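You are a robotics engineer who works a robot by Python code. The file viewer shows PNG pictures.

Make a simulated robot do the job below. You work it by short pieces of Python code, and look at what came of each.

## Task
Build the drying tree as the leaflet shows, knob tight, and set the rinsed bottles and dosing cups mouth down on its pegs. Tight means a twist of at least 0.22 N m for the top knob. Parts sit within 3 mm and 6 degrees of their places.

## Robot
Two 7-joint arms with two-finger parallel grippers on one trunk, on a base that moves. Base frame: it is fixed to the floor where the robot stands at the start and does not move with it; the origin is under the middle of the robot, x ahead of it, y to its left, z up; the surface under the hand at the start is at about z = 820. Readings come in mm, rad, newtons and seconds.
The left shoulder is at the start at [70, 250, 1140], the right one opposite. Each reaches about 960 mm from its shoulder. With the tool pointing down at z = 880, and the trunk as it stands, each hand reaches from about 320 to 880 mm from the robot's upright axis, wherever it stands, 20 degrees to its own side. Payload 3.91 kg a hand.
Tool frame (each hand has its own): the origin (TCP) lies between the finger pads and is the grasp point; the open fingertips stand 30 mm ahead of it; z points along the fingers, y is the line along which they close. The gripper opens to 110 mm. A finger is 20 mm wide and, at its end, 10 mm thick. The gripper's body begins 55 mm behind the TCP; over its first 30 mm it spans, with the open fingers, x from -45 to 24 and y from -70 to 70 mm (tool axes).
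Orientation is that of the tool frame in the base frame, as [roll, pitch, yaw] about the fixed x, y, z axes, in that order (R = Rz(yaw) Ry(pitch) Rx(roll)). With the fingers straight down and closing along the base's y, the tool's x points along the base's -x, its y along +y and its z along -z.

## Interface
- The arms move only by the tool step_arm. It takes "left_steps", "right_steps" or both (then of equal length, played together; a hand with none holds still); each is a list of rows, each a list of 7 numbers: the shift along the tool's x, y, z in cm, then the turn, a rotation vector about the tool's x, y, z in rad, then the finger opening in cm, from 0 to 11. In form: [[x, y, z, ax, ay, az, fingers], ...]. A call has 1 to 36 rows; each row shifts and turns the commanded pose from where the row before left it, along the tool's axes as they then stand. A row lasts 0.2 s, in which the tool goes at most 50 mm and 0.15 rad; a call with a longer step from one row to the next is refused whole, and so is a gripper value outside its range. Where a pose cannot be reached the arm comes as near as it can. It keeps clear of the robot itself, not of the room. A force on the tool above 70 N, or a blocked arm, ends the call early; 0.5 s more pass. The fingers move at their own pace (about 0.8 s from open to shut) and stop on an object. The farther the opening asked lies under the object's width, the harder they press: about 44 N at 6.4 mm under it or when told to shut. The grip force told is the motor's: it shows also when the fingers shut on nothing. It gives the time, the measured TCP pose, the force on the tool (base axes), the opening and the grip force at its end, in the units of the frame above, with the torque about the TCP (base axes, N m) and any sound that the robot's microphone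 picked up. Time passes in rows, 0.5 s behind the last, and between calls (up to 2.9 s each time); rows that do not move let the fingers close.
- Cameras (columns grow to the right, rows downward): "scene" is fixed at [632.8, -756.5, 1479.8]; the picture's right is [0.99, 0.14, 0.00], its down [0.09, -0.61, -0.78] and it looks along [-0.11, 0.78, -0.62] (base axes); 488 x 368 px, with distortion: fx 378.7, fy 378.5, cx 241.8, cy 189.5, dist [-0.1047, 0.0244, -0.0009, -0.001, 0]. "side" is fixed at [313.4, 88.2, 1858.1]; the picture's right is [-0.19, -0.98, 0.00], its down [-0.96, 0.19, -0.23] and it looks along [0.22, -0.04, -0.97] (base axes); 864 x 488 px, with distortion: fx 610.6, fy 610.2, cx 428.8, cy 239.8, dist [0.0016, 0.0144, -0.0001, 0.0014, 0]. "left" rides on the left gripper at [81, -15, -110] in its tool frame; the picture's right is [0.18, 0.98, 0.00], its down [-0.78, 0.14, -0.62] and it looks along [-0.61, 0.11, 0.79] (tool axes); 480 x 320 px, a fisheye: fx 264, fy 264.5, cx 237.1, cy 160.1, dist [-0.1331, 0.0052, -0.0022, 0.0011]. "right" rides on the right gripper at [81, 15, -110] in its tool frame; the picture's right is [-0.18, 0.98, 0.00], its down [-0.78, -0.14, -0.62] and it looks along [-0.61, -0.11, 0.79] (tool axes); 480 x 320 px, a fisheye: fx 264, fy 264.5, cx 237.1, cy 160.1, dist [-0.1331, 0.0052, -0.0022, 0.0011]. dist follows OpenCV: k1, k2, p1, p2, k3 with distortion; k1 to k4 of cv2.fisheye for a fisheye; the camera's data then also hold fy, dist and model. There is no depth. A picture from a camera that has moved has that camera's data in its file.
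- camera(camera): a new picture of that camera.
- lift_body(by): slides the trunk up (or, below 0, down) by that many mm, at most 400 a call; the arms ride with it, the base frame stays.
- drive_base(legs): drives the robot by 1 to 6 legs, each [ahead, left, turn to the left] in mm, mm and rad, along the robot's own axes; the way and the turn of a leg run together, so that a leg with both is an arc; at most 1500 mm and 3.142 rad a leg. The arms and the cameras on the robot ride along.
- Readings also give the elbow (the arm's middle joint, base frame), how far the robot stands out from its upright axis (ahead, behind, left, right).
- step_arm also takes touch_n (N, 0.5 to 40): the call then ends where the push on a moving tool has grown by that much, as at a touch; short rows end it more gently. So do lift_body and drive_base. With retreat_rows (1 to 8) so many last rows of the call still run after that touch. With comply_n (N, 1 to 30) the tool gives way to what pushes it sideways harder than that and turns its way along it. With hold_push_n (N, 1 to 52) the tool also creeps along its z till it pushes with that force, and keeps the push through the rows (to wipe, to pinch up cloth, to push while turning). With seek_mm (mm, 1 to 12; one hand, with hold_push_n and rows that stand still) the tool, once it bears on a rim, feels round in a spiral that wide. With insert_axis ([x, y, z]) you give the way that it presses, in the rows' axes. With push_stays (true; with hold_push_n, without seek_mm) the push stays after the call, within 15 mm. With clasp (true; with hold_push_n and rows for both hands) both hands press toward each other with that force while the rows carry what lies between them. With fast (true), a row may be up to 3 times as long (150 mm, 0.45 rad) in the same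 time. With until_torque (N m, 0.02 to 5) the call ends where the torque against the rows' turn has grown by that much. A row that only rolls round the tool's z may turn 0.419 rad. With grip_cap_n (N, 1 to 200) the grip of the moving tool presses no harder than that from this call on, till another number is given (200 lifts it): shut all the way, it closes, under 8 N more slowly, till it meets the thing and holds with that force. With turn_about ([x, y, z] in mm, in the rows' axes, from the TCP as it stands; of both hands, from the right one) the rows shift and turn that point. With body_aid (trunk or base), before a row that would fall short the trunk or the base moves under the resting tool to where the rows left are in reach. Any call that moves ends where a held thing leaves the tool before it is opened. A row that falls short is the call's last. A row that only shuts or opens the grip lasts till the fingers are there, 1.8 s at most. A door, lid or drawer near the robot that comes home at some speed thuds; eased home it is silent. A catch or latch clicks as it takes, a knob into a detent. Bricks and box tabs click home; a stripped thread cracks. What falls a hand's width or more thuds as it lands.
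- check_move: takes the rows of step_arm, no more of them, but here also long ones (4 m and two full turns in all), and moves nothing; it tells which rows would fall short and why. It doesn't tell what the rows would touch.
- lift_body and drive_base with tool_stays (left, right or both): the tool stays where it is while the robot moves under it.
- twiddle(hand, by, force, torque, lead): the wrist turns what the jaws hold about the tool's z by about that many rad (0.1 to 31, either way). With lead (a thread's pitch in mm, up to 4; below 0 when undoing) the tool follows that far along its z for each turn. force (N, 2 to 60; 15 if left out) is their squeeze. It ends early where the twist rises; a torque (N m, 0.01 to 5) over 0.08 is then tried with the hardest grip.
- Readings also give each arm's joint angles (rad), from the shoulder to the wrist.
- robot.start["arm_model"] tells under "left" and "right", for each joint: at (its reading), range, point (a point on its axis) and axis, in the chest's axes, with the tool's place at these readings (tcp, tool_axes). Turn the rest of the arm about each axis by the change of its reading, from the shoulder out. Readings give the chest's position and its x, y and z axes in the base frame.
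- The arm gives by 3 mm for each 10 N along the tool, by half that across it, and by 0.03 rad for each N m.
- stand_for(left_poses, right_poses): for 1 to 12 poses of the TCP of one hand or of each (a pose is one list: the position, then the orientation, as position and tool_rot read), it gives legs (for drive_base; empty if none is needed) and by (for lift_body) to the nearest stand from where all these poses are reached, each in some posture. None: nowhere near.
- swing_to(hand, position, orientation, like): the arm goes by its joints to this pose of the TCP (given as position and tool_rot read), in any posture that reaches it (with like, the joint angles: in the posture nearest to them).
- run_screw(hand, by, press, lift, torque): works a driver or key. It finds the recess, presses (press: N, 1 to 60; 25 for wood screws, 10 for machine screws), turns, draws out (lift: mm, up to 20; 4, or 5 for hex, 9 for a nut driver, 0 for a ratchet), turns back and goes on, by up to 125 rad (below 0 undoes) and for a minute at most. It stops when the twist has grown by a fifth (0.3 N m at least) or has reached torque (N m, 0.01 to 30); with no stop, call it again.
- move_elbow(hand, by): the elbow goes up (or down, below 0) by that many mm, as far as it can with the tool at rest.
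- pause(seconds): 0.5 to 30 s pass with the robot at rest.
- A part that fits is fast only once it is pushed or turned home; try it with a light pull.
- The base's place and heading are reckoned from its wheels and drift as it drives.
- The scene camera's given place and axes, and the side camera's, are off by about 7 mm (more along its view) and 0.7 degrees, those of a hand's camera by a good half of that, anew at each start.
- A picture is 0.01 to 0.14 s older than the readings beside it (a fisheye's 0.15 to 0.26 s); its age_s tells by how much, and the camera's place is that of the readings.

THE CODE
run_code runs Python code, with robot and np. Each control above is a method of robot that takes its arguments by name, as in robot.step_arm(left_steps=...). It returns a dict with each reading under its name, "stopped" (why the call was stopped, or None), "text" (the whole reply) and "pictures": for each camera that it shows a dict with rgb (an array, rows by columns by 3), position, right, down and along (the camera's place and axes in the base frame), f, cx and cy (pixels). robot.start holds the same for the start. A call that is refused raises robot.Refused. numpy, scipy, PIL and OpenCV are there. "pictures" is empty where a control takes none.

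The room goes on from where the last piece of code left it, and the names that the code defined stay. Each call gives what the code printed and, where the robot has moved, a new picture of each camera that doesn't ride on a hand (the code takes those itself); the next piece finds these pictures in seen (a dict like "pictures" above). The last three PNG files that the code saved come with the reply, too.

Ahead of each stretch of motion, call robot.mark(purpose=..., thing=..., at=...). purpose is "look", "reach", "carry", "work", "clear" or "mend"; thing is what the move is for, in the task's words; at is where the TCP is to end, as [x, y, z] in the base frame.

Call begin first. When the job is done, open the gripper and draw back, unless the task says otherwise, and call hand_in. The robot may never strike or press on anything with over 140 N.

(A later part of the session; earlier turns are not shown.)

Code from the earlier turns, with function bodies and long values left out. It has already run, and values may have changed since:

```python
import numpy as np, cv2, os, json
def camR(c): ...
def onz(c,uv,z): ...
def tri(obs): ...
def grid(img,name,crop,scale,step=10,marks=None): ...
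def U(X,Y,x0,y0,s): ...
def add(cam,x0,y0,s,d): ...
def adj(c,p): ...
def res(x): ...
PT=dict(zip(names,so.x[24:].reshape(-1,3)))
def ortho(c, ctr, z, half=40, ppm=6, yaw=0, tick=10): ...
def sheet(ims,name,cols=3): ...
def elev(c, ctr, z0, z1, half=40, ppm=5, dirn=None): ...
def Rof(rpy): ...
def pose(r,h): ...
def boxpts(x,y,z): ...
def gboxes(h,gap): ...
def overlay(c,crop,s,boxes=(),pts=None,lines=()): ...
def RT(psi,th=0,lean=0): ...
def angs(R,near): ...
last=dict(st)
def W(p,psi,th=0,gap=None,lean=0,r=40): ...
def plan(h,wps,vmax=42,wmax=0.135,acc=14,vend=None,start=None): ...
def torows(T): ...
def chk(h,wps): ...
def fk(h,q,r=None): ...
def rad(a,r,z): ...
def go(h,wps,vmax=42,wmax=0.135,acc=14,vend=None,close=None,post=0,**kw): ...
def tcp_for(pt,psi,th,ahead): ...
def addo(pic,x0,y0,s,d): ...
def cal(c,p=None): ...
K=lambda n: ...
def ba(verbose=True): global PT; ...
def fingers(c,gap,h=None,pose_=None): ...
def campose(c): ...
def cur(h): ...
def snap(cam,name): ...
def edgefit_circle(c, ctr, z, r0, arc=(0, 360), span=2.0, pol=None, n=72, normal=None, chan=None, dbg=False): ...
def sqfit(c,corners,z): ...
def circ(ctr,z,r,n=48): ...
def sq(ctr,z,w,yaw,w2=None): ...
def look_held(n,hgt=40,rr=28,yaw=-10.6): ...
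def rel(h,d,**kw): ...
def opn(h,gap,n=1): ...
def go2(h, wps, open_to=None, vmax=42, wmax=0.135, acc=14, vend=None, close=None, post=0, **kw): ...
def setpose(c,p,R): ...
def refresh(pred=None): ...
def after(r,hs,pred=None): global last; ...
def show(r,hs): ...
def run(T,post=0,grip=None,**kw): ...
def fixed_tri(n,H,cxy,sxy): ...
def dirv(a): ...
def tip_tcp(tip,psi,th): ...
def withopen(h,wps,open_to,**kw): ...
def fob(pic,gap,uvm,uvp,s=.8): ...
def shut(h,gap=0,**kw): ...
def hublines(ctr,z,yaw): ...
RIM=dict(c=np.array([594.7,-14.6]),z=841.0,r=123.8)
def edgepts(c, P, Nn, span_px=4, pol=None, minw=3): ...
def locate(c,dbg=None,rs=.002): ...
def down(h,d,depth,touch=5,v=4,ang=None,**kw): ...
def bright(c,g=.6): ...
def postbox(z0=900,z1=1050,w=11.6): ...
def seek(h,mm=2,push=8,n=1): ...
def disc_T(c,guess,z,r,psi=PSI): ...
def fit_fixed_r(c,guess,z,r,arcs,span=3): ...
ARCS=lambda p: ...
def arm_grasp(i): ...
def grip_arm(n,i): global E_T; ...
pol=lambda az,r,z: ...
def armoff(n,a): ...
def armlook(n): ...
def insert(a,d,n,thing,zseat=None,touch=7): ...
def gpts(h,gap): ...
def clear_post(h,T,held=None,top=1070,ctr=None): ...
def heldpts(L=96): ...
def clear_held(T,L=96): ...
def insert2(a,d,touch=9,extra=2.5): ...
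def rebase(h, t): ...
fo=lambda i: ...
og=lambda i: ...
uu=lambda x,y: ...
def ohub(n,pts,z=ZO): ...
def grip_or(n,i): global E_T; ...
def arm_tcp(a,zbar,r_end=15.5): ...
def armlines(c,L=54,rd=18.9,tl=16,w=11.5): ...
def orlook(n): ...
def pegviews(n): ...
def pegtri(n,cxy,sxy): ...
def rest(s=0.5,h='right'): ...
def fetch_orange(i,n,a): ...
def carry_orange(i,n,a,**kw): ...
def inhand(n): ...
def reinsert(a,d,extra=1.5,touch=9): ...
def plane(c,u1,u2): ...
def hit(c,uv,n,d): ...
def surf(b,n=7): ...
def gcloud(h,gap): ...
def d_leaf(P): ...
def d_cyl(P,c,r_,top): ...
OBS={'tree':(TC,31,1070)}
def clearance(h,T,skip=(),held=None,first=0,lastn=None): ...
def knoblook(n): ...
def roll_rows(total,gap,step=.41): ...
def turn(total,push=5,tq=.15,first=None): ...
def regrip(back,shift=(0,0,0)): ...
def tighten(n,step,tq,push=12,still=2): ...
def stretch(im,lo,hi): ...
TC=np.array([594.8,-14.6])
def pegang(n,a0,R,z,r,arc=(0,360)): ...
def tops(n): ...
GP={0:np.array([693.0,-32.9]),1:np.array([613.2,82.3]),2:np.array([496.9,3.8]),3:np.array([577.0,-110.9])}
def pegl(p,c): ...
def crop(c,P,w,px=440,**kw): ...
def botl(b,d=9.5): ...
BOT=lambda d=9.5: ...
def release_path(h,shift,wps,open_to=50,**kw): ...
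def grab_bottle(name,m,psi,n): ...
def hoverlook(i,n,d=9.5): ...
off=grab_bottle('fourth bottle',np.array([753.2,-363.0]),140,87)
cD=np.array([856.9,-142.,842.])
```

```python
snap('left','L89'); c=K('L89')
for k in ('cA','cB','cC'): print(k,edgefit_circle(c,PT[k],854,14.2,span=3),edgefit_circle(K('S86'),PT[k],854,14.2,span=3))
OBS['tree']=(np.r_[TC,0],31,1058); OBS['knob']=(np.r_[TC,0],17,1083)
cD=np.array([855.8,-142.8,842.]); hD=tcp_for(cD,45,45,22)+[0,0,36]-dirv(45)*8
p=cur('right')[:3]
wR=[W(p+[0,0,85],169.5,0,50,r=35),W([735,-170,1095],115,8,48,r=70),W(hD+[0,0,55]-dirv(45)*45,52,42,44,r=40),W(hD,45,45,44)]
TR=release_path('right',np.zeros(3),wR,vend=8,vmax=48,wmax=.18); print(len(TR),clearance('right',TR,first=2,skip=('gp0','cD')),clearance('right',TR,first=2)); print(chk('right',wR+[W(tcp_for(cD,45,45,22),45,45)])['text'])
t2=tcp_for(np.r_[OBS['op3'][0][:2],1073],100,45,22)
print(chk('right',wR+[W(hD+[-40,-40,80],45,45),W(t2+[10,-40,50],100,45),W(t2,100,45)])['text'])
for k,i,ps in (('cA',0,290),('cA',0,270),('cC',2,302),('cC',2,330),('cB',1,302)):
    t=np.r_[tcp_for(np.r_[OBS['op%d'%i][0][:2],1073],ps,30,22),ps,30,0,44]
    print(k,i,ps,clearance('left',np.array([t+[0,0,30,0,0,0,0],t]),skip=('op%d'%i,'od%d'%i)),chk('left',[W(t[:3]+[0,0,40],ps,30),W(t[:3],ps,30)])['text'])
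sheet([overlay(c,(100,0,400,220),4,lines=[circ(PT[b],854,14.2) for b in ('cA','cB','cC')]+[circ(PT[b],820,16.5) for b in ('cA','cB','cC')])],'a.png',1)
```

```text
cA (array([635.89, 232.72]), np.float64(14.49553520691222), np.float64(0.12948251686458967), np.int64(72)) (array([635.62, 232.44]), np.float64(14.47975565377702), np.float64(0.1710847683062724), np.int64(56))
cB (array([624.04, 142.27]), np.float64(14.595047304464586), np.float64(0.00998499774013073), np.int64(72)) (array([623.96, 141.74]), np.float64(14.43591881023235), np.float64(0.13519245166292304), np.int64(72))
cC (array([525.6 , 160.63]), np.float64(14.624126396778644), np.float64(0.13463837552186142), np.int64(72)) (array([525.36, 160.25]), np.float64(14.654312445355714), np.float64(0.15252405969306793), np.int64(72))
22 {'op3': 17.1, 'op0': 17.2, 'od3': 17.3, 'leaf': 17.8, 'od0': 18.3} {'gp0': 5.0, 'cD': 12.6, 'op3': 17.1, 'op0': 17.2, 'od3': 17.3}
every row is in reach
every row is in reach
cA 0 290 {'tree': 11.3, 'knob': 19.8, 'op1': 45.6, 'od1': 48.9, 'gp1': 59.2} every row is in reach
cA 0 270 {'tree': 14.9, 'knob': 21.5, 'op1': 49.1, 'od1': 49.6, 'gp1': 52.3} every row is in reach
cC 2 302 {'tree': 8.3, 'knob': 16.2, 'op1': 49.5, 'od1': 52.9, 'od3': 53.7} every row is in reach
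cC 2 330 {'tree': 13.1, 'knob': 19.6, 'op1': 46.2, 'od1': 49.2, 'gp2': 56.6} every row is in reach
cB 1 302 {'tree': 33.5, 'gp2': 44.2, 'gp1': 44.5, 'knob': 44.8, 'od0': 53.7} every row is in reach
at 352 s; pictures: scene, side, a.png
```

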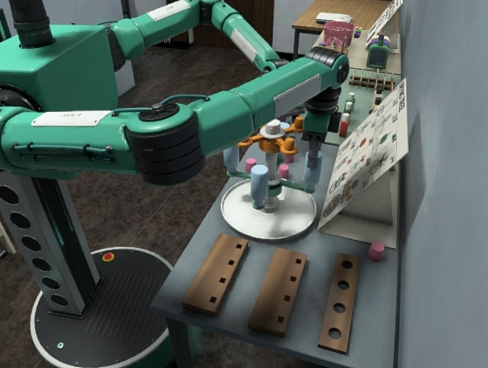

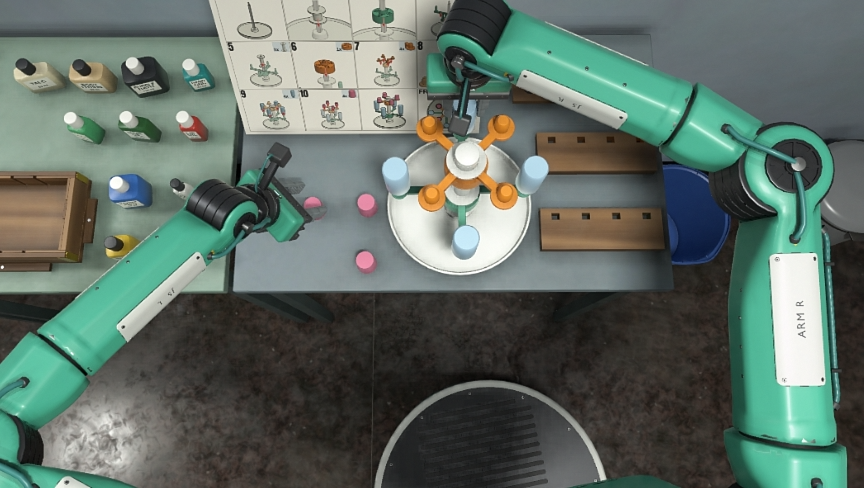

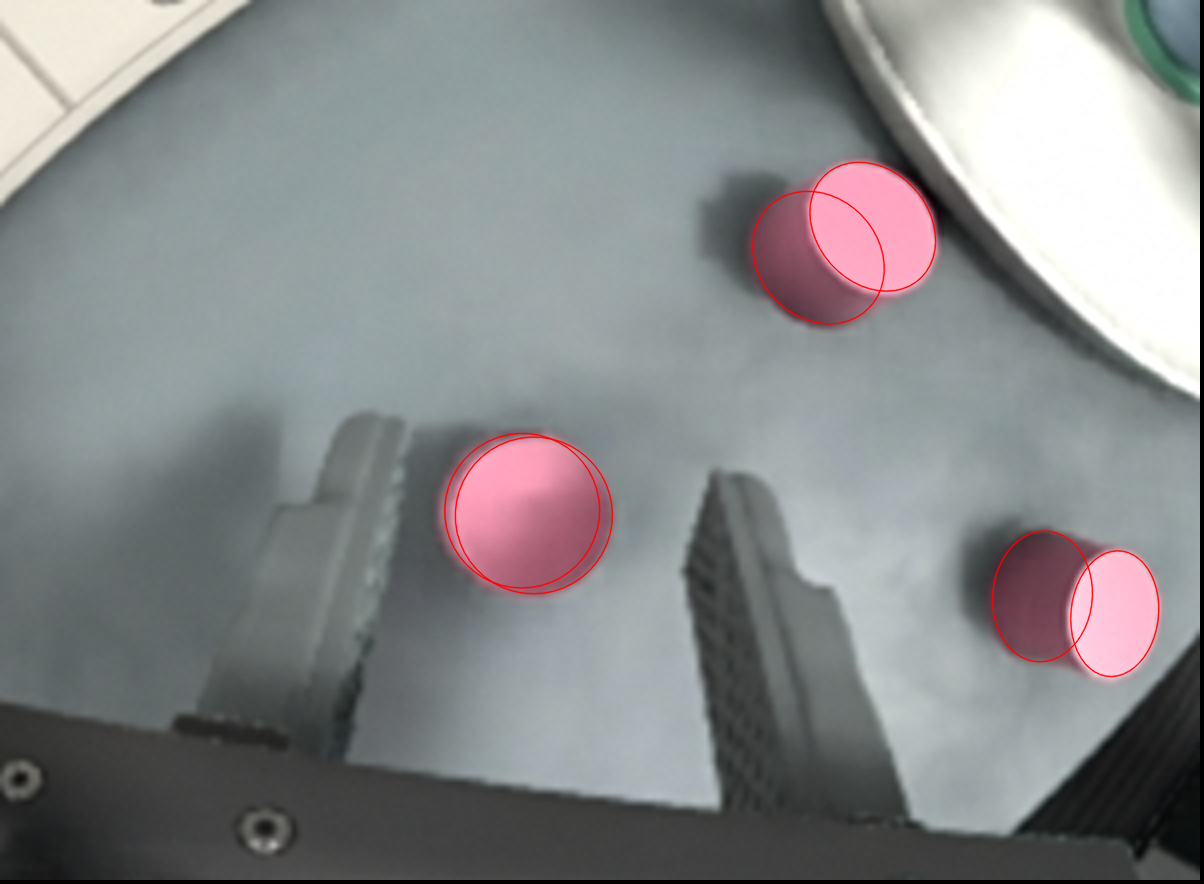

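```python
OBS['tray']=(np.r_[TC,0],RIM['r']+2,RIM['z']+1)
robot.mark(purpose='reach',thing='dosing cups',at=[float(v) for v in hD])
tA=tcp_for([635.8,232.6,842],302,30,22)
TL=plan('left',[W(tA,302,30,44)],vend=5,acc=8)
pad=len(TR)-len(TL)-1; e=TL[-1].copy(); 
TLL=np.vstack([[TL[0]]*pad,TL,[e]])
r=run({'right':TR,'left':TLL},post=1,grip={'left':15},fast=True,grip_cap_n=9)
snap('right','R90'); snap('left','L90'); snap('scene','C90'); snap('side','S90')
c=K('R90'); mD=edgefit_circle(c,cD,854,14.5,span=4); print(mD)
l=K('L90'); eA=edgefit_circle(l,[635.8,232.6],854,14.5,span=3); print(eA, 'pad',l['tp']+l['tR'][:,2]*22)
s=K('S90'); print('placed top',edgefit_circle(s,GP[0],1020.5,17.3,span=4))
sheet([overlay(c,(60,0,420,240),2.5,lines=[circ(mD[0],854,14.5)]),crop(l,[635.8,232.6,854],60,600,lines=[circ(eA[0],854,14.5),circ(eA[0],820,16.5)])],'a.png',2)
```

```text
rows 23
right p [ 838.07 -159.71  893.45] (read [837.6, -158.8, 892.9] ) ang [44.87 44.81  0.06] gap 43.8 grip 0.1 F [0.2, 0.1, -0.2] T [0.03, 0.01, -0.01] q [ 1.43  0.54 -1.6   1.11 -1.41  0.67 -0.33] elb [420.2, -436.2, 1087.3]
left p [629.09 242.03 861.06] (read [630.2, 242.5, 861.3] ) ang [301.95  29.93   0.01] gap 31.4 grip 11.2 F [-0.1, 0.0, -0.6] T [0.01, -0.03, -0.04] q [ 1.8   0.89 -2.17  1.76 -1.33  0.62 -0.31] elb [331.8, 553.1, 1187.2]
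t 359.1 []
 err [-1.08 -0.26 -0.11 -0.13 -0.19  0.06]
 err [-0.88  0.1   0.01 -0.05 -0.07  0.01]
(array([ 858.36, -142.06]), np.float64(14.611975825780354), np.float64(0.1845477386605463), np.int64(68))
(array([635.58, 232.37]), np.float64(14.388925958620927), np.float64(0.13817635194954292), np.int64(68)) pad [634.9  232.72 842.  ]
placed top (array([695.91, -35.36]), np.float64(17.78183040788356), np.float64(0.6295200263458298), np.int64(69))
at 359 s; pictures: scene, side, a.png
```

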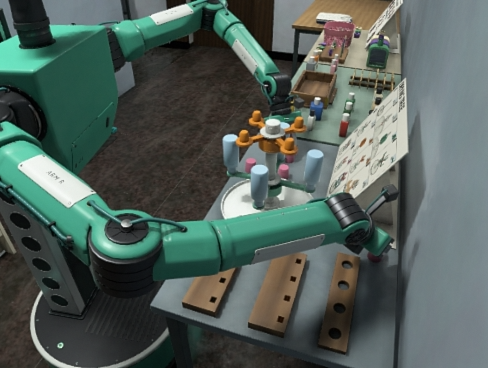

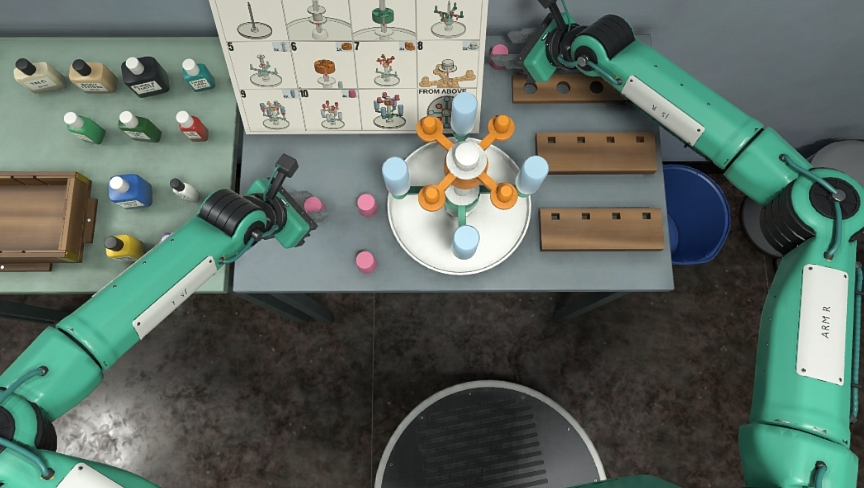

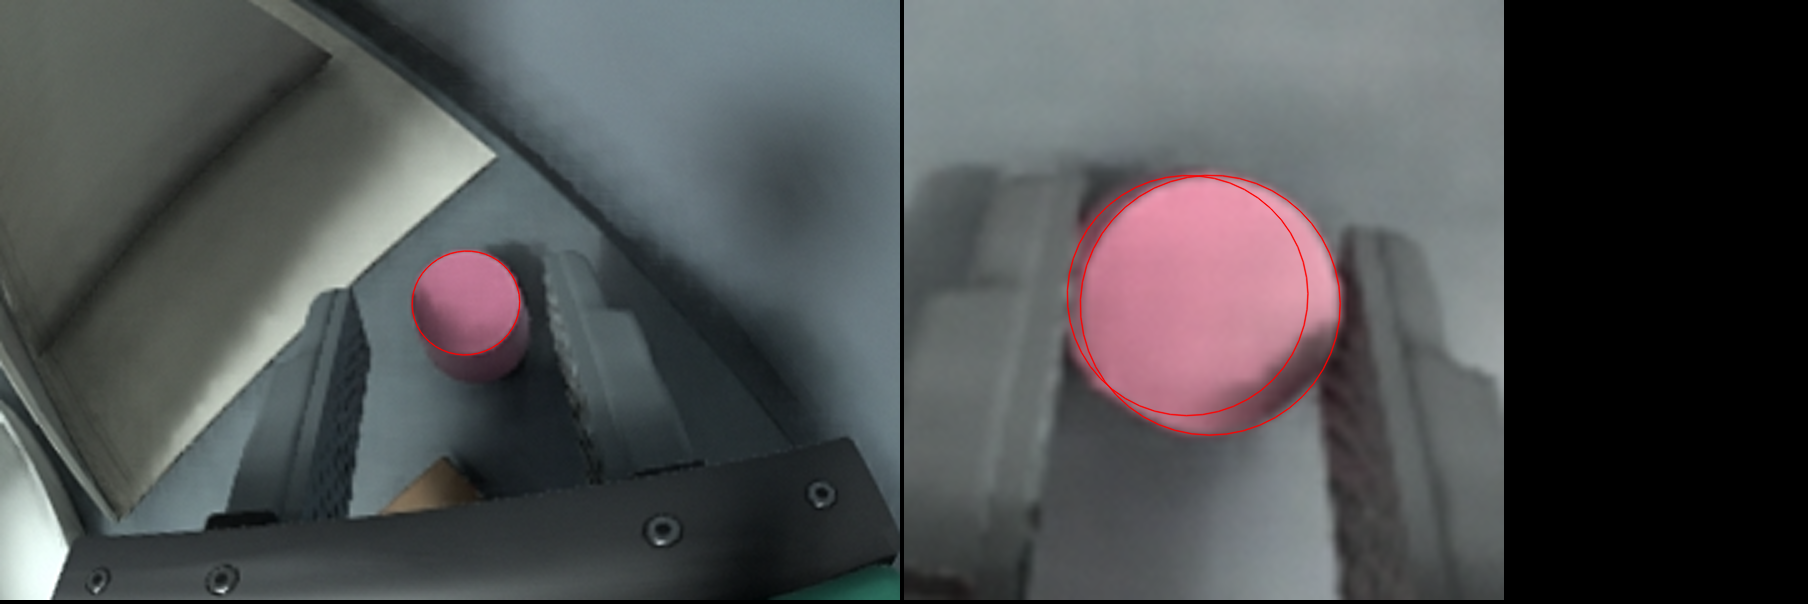

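```python
OP={}
for i in range(4):
    g=TC+71*dirv(35+90*i)[:2]; a=35+90*i
    d_=edgefit_circle(s,g,1051,19,arc=(a-100,a+100),span=4); t_=edgefit_circle(s,d_[0],1074,7.5,span=2.5); t2_=edgefit_circle(K('C90'),d_[0],1074,7.5,span=2.5)
    print(i,d_[:3],t_[:3],t2_[:3]); OP[i]=d_[0]
def opl(p): return [circ(p,1051,19),circ(p,1074,7.5)]
sheet([crop(s,[*OP[i],1060],22,440,lines=opl(OP[i])) for i in range(4)]+[crop(K('C90'),[*OP[i],1060],14,440,lines=opl(OP[i])) for i in range(4)],'a.png',4)
```

```text
0 (array([652.31,  25.59]), np.float64(18.798061546780534), np.float64(0.19514231209019783)) (array([652.33,  25.92]), np.float64(7.5891468305760394), np.float64(0.24340633456632155)) (array([651.71,  26.06]), np.float64(7.918918912611202), np.float64(0.29252029208799524))
1 (array([551.57,  41.58]), np.float64(19.424654940588216), np.float64(0.18128864226850183)) (array([551.67,  42.09]), np.float64(7.394998694172837), np.float64(0.129647946515691)) (array([551.95,  42.44]), np.float64(7.722718670892337), np.float64(0.30737006089855834))
2 (array([535.92, -55.22]), np.float64(19.454048792908058), np.float64(0.198374100185557)) (array([535.79, -56.04]), np.float64(7.3977361456469195), np.float64(0.11155474056545511)) (array([535.9 , -54.98]), np.float64(7.84093812133446), np.float64(0.19462550503888254))
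3 (array([635.59, -75.3 ]), np.float64(17.073627546627673), np.float64(0.33745514325152115)) (array([635.53, -73.61]), np.float64(7.65188782729708), np.float64(0.16188180817252684)) (array([634.11, -72.6 ]), np.float64(8.273248289245693), np.float64(0.3687591408592228))
at 359 s; pictures: a.png
```

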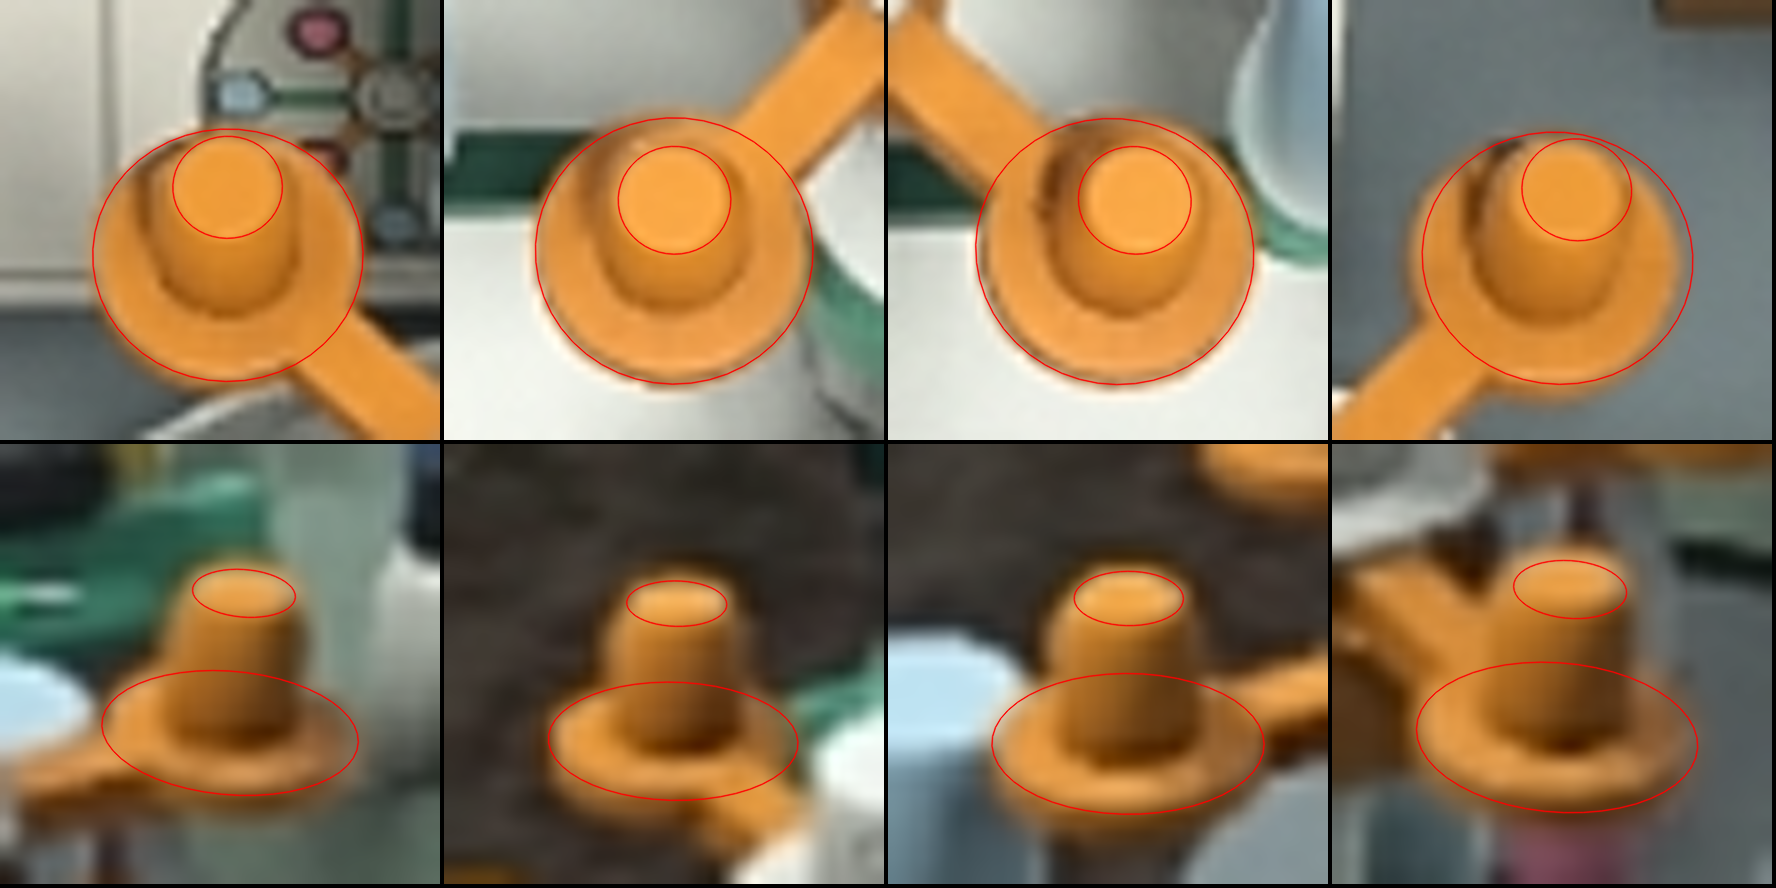

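```python
OP={0:np.array([652.1,25.6]),1:np.array([551.6,41.8]),2:np.array([535.9,-55.5]),3:np.array([635.0,-73.1])}
def cupin(c,ctr,ztop=854): return c['tR'].T@(np.r_[ctr[:2],ztop]-c['tp'])   # top centre in tool axes
def cuptcp(top,ps,th,off): return np.array(top,float)-RT(ps,th)@off
def cupcloud(off,th):
    up=RT(0,th).T@np.array([0,0,1.]); R_=RT(0,th).T
    return np.vstack([off+(circ((0,0),-z,r_,16))@R_.T for z,r_ in ((0,14.5),(17,15.5),(34,16.5))])
offA=cupin(l,eA[0]); print(offA); OBS.pop('cA')
pA=cuptcp([*OP[0],1085+31],280,30,offA); p=cur('left')[:3]
wL=[W(p+[0,0,130],302,30,r=70),W(pA+dirv(100)*90+[0,0,14],284,30,r=60),W(pA+[0,0,12],280,30,r=10),W(pA,280,30)]
TL=plan('left',wL,acc=11,vend=7); Tc=TL.copy(); Tc[:,6]=31
clL=clearance('left',Tc,skip=('op0',),held=cupcloud(offA,30)); print(len(TL),clL,chk('left',wL)['text'])
tD=tcp_for([mD[0][0]-.5,mD[0][1],842.5],45,45,22)
TR=plan('right',[W(tD+[0,0,18],45,45,43,r=10),W(tD,45,45,42)],vend=5,acc=8); print(clearance('right',TR,skip=('cD',)))
if min(clL.values())>7:
    robot.mark(purpose='carry',thing='first dosing cup',at=[float(v) for v in pA])
    TRR=np.vstack([[TR[0]]*(len(TL)-len(TR)-1),TR,[TR[-1]]])
    r=run({'right':TRR,'left':TL},post=1,grip={'right':15})
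    snap('right','R91'); snap('left','L91'); snap('scene','C91'); snap('side','S91')
    c=K('R91'); eD=edgefit_circle(c,mD[0],854,14.5,span=3); print(eD,'pad',c['tp']+c['tR'][:,2]*22); offD=cupin(c,eD[0]); print(offD)
    l=K('L91'); top=l['tp']+l['tR']@offA; x=locate(l); print('cup top',top,top+x[:3])
    def cupl(t): return [circ(t,t[2],14.5),circ(t,t[2]-34,16.5)]
    sheet([crop(l,[*OP[0],1080],70,640,lines=cupl(top)+opl(OP[0]-x[:2])),crop(K('C91'),[*OP[0],1085],20,640,lines=cupl(top+x[:3])+opl(OP[0])),crop(K('S91'),[*OP[0],1085],30,640,lines=cupl(top+x[:3])+opl(OP[0])),crop(c,[*eD[0],854],70,640,lines=cupl(np.r_[eD[0],854]))],'a.png',3)
```

```text
[ 6.56 -0.39 11.92]
15 {'od0': 30.0, 'knob': 30.3, 'tree': 33.0, 'gp1': 47.2, 'cB': 49.2} every row is in reach
{'leaf': 10.6, 'wall': 15.1, 'tray': 90.2, 'gp0': 103.6, 'od3': 114.3}
rows 16
right p [ 846.67 -153.68  858.02] (read [847.6, -153.9, 858.3] ) ang [44.86 44.98  0.16] gap 31.7 grip 10.6 F [-0.3, -0.3, 0.7] T [0.0, -0.01, 0.02] q [ 1.37  0.49 -1.57  1.02 -1.38  0.64 -0.41] elb [420.9, -420.8, 1064.8]
left p [ 650.     35.99 1122.88] (read [651.6, 35.2, 1123.7] ) ang [279.97  29.92  -0.06] gap 31.4 grip 10.9 F [0.0, -0.4, 0.5] T [0.0, 0.0, 0.03] q [ 2.02  0.48 -1.84  1.5  -0.93  1.09 -0.51] elb [400.9, 420.7, 1287.2]
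t 364.5 []
 err [-0.19 -0.62 -0.04 -0.14 -0.02  0.16]
 err [ 0.31 -1.   -0.17 -0.03 -0.08 -0.06]
(array([ 857.71, -142.74]), np.float64(14.644968172829024), np.float64(0.07487749164686441), np.int64(72)) pad [ 857.65 -142.67  842.46]
[ 8.15  0.07 13.83]
locate [ 0.04 -0.58  0.42] [ 0.   -0.03  0.  ] n 84 med 0.19876952783160273
cup top [ 652.39   24.6  1115.81] [ 652.43   24.03 1116.23]
at 364 s; pictures: scene, side, a.png
```

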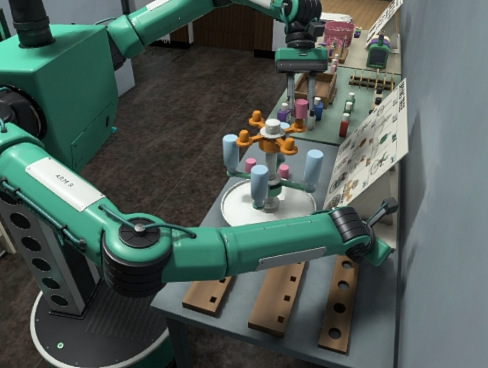

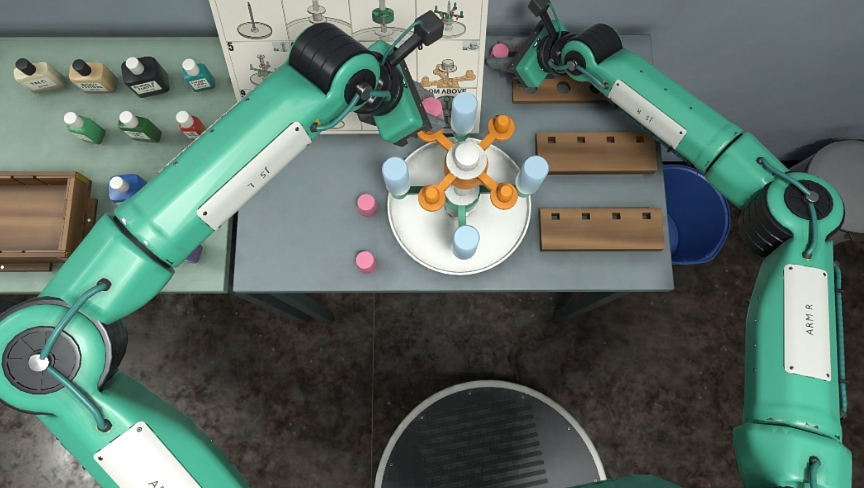

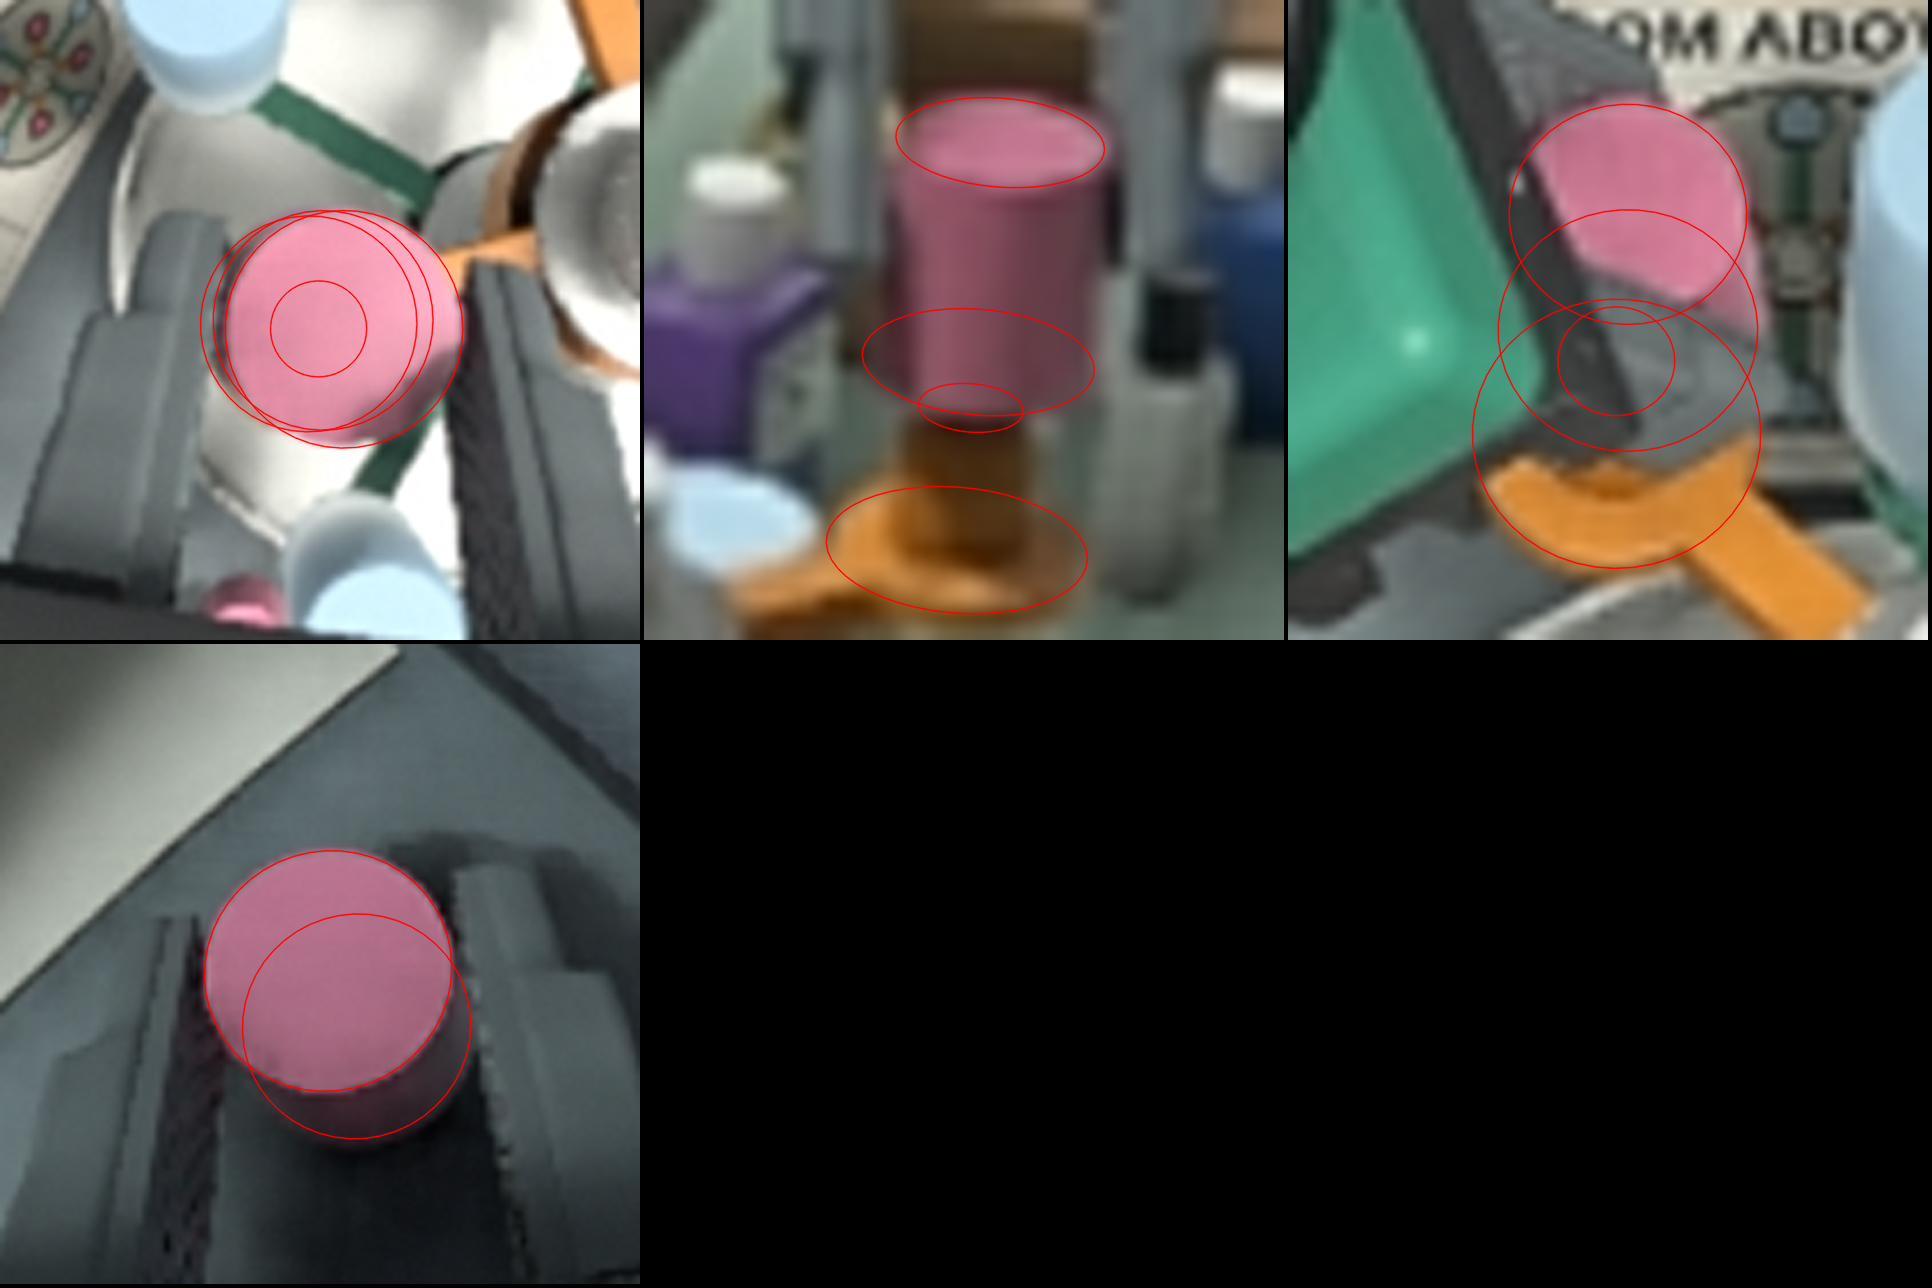

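```python
def cuplook(h,i,off,n):
    H=h[0].upper(); snap(h,H+'%d'%n); snap('scene','C%d'%n); snap('side','S%d'%n)
    l=K(H+'%d'%n); t0=l['tp']+l['tR']@off; e=edgefit_circle(l,t0,t0[2],14.5,span=3); top=np.r_[e[0],t0[2]]; x=locate(l); print('cup top',t0,top,e[1:],'true',top+x[:3],'peg',OP[i])
    sheet([crop(l,[*OP[i],1075],70,640,lines=cupl(top)+opl(OP[i]-x[:2])),crop(K('C%d'%n),[*OP[i],1078],20,640,lines=cupl(top+x[:3])+opl(OP[i])),crop(K('S%d'%n),[*OP[i],1078],30,640,lines=cupl(top+x[:3])+opl(OP[i]))],'a.png',3)
    return top+x[:3]
robot.mark(purpose='carry',thing='first dosing cup',at=[650,37,1092])
r=down('left',(-.5,1.2),36,touch=2.5,v=4.5,ang=(280,30,0)); t=cuplook('left',0,offA,92)
```

```text
rows 9
left p [ 650.04   39.59 1093.44] (read [651.0, 38.0, 1093.3] ) ang [280.08  29.73  -0.12] gap 31.5 grip 10.9 F [0.2, 0.5, 1.3] T [-0.01, -0.01, 0.0] q [ 1.98  0.5  -1.86  1.52 -0.96  1.04 -0.5 ] elb [404.7, 423.5, 1274.2]
t 366.9 ["stopped in row 9 (left hand): the force on the tool changed by as much as was asked; the commanded pose now lies on the row's line, as far along as the tool got"]
 err [ 0.54  2.4   6.56  0.08 -0.27 -0.12]
locate [ 0.57 -1.93  0.95] [-0.02 -0.03  0.  ] n 87 med 0.18365256801664046
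cup top [ 652.43   28.23 1086.33] [ 652.42   28.36 1086.33] (np.float64(14.409870619270919), np.float64(0.15443090379867552), np.int64(68)) true [ 653.     26.43 1087.29] peg [652.1  25.6]
at 367 s; pictures: scene, side, a.png
```

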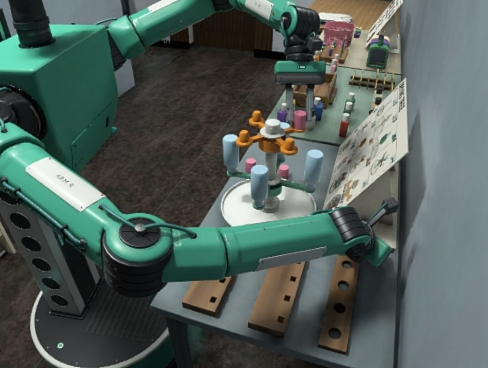

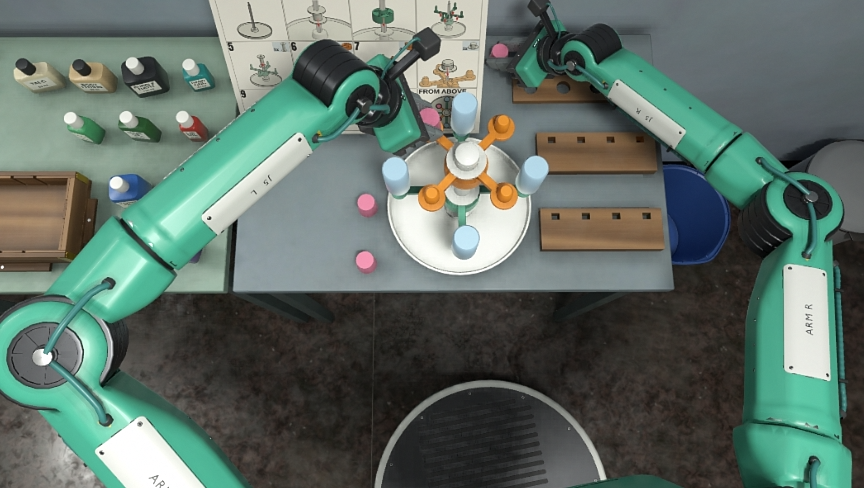

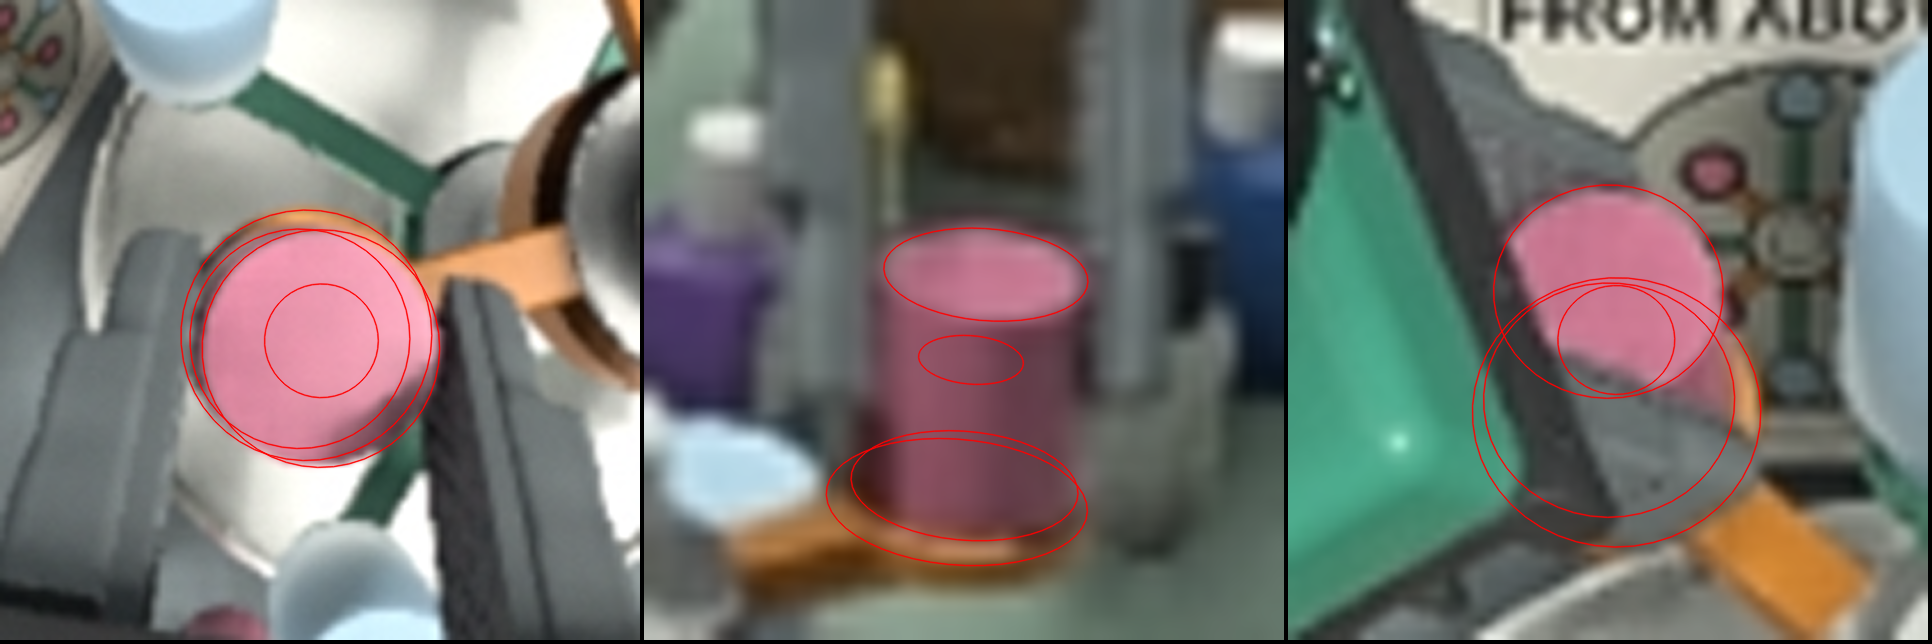

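```python
OBS['op0']=(np.r_[OP[0],0],16.5,1087); OBS.pop('cD')
rebase('left',[650.3,37.6,1093.5,280,30,0]); p=cur('left')[:3]
tC=tcp_for([525.5,160.4,842.5],315,30,22)
wL=[W(p+[0,6,45],280,30,44,r=25),W([570,175,1130],298,30,44,r=80),W(tC+[0,0,70],315,30,44,r=40),W(tC,315,30,44)]
TL=release_path('left',np.zeros(3),wL,open_to=44,vend=6); clL=clearance('left',TL,first=2,skip=('op0','od0','cC')); print(len(TL),clL,clearance('left',TL,first=2),chk('left',wL)['text'])
pD=cuptcp([*OP[3],1086+31],100,45,offD); p=cur('right')[:3]
wR=[W(p+[0,0,40]-dirv(45)*6,45,45,r=25),W([740,-235,1040],65,45,r=100),W(pD+dirv(280)*70+[0,0,14],97,45,r=50),W(pD+[0,0,11],100,45,r=10),W(pD,100,45)]
TR=plan('right',wR,acc=11,vend=7); Tc=TR.copy(); Tc[:,6]=32
clR=clearance('right',Tc,skip=('op3',),held=cupcloud(offD,45)); print(len(TR),clR,chk('right',wR)['text'])
if min(clL.values())>10 and min(clR.values())>10:
    robot.mark(purpose='carry',thing='second dosing cup',at=[float(v) for v in pD])
    r=run({'right':TR,'left':TL},post=1,grip={'left':15})
    snap('left','L93'); l=K('L93'); eC=edgefit_circle(l,[525.5,160.4],854,14.5,span=4); offC=cupin(l,eC[0]); print(eC,offC)
    t=cuplook('right',3,offD,93)
    sheet([crop(l,[*eC[0],854],70,640,lines=cupl(np.r_[eC[0],854]))],'b.png',1)
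```

```text
18 {'tree': 13.6, 'knob': 18.7, 'tray': 39.6, 'op1': 45.2, 'od1': 49.3} {'cC': 4.9, 'op0': 5.0, 'od0': 10.7, 'tree': 13.6, 'knob': 18.7} every row is in reach
17 {'leaf': 14.2, 'wall': 15.0, 'od3': 31.0, 'tree': 34.3, 'knob': 37.5} every row is in reach
rows 19
right p [ 637.75  -89.19 1120.61] (read [637.6, -89.3, 1120.4] ) ang [100.01  45.08   0.01] gap 31.7 grip 10.8 F [0.5, 0.4, -0.3] T [0.01, 0.04, 0.0] q [ 1.61  0.64 -1.32  1.47 -0.95  1.34 -0.9 ] elb [403.7, -475.0, 1156.8]
left p [517.32 168.11 860.76] (read [518.5, 168.2, 860.5] ) ang [315.06  30.08  -0.14] gap 32.3 grip 10.7 F [-0.2, -0.2, -0.7] T [-0.01, -0.01, -0.01] q [ 1.77  0.9  -2.15  2.18 -2.08  0.71  0.71] elb [328.8, 554.6, 1178.1]
t 372.4 []
 err [ 0.12 -0.76 -0.41  0.01  0.08  0.01]
 err [-0.4  -0.07 -0.79  0.06  0.08 -0.14]
(array([525.13, 160.59]), np.float64(14.72042578166714), np.float64(0.028790301734170853), np.int64(66)) [ 5.99 -0.22 11.28]
locate [-0.05  0.71  0.42] [ 0. -0. -0.] n 70 med 0.18508934010436745
cup top [ 635.11  -73.86 1116.62] [ 635.13  -73.91 1116.62] (np.float64(14.599428868278402), np.float64(0.1297899533382978), np.int64(69)) true [ 635.09  -73.19 1117.04] peg [635.  -73.1]
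at 372 s; pictures: scene, side, a.png, b.png
```

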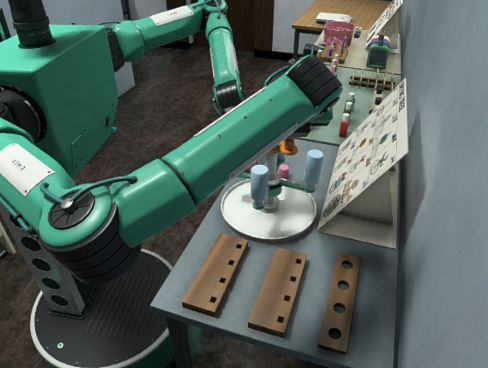

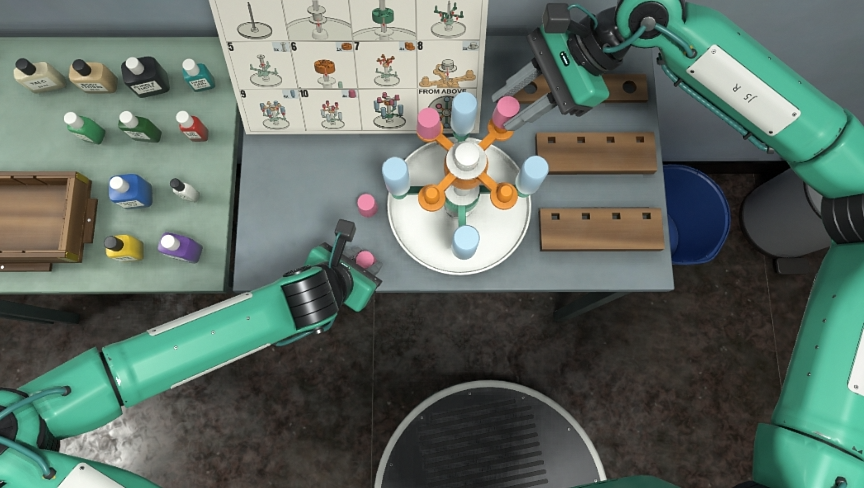

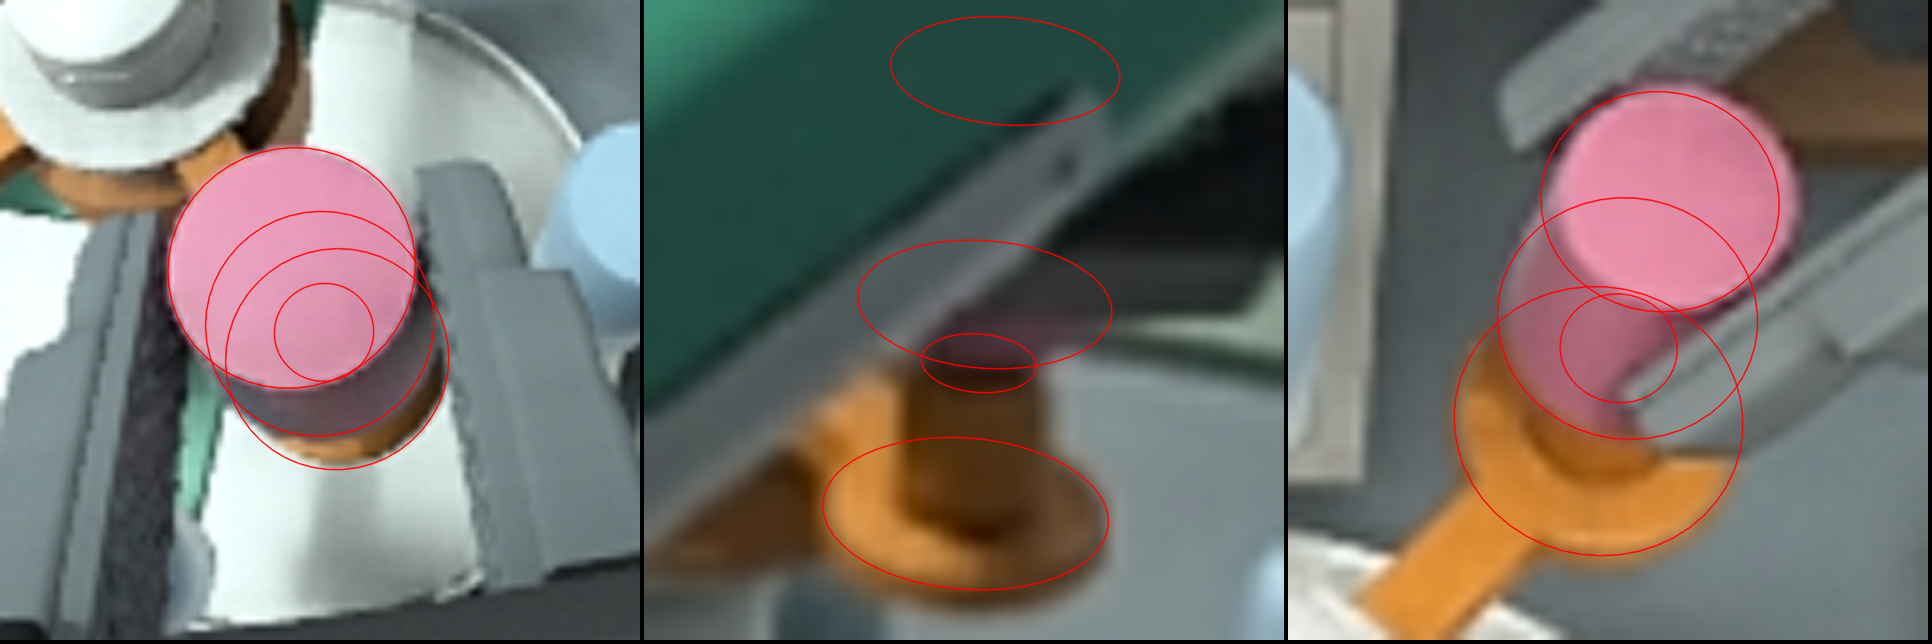

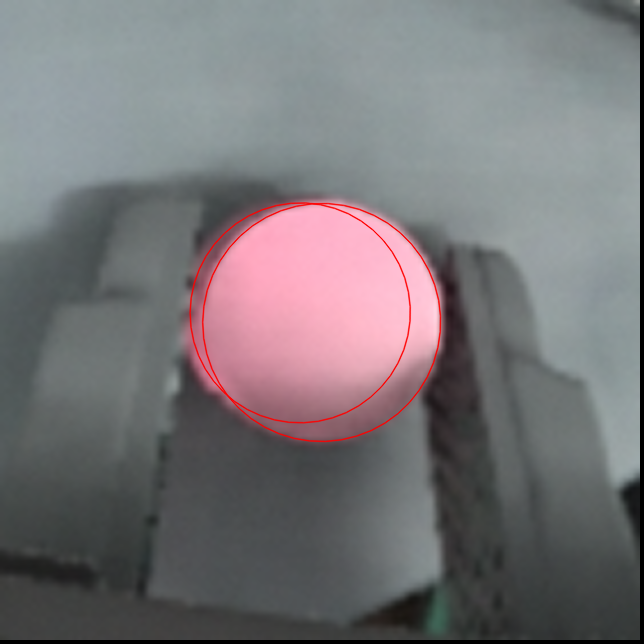

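```python
robot.mark(purpose='carry',thing='second dosing cup',at=[637,-88,1090])
r=down('right',(-.5,1.4),36,touch=2.5,v=4.5,ang=(100,45,0)); t=cuplook('right',3,offD,94)
```

```text
rows 9
right p [ 637.18  -86.6  1089.43] (read [637.2, -86.7, 1089.0] ) ang [100.11  44.65   0.05] gap 31.7 grip 10.4 F [-0.4, -0.5, 1.0] T [0.02, -0.03, 0.0] q [ 1.58  0.65 -1.36  1.49 -0.97  1.3  -0.93] elb [400.0, -475.3, 1148.5]
t 374.9 ["stopped in row 9 (right hand): the force on the tool changed by as much as was asked; the commanded pose now lies on the row's line, as far along as the tool got"]
 err [-0.06  1.19  4.82  0.11 -0.35  0.05]
locate [ 1.18  0.78 -0.03] [ 0.02 -0.01 -0.  ] n 81 med 0.19654224536821438
cup top [ 634.52  -71.31 1085.32] [ 634.83  -72.04 1085.32] (np.float64(14.726696958902389), np.float64(0.1441160519485436), np.int64(70)) true [ 636.    -71.26 1085.28] peg [635.  -73.1]
at 375 s; pictures: scene, side, a.png
```

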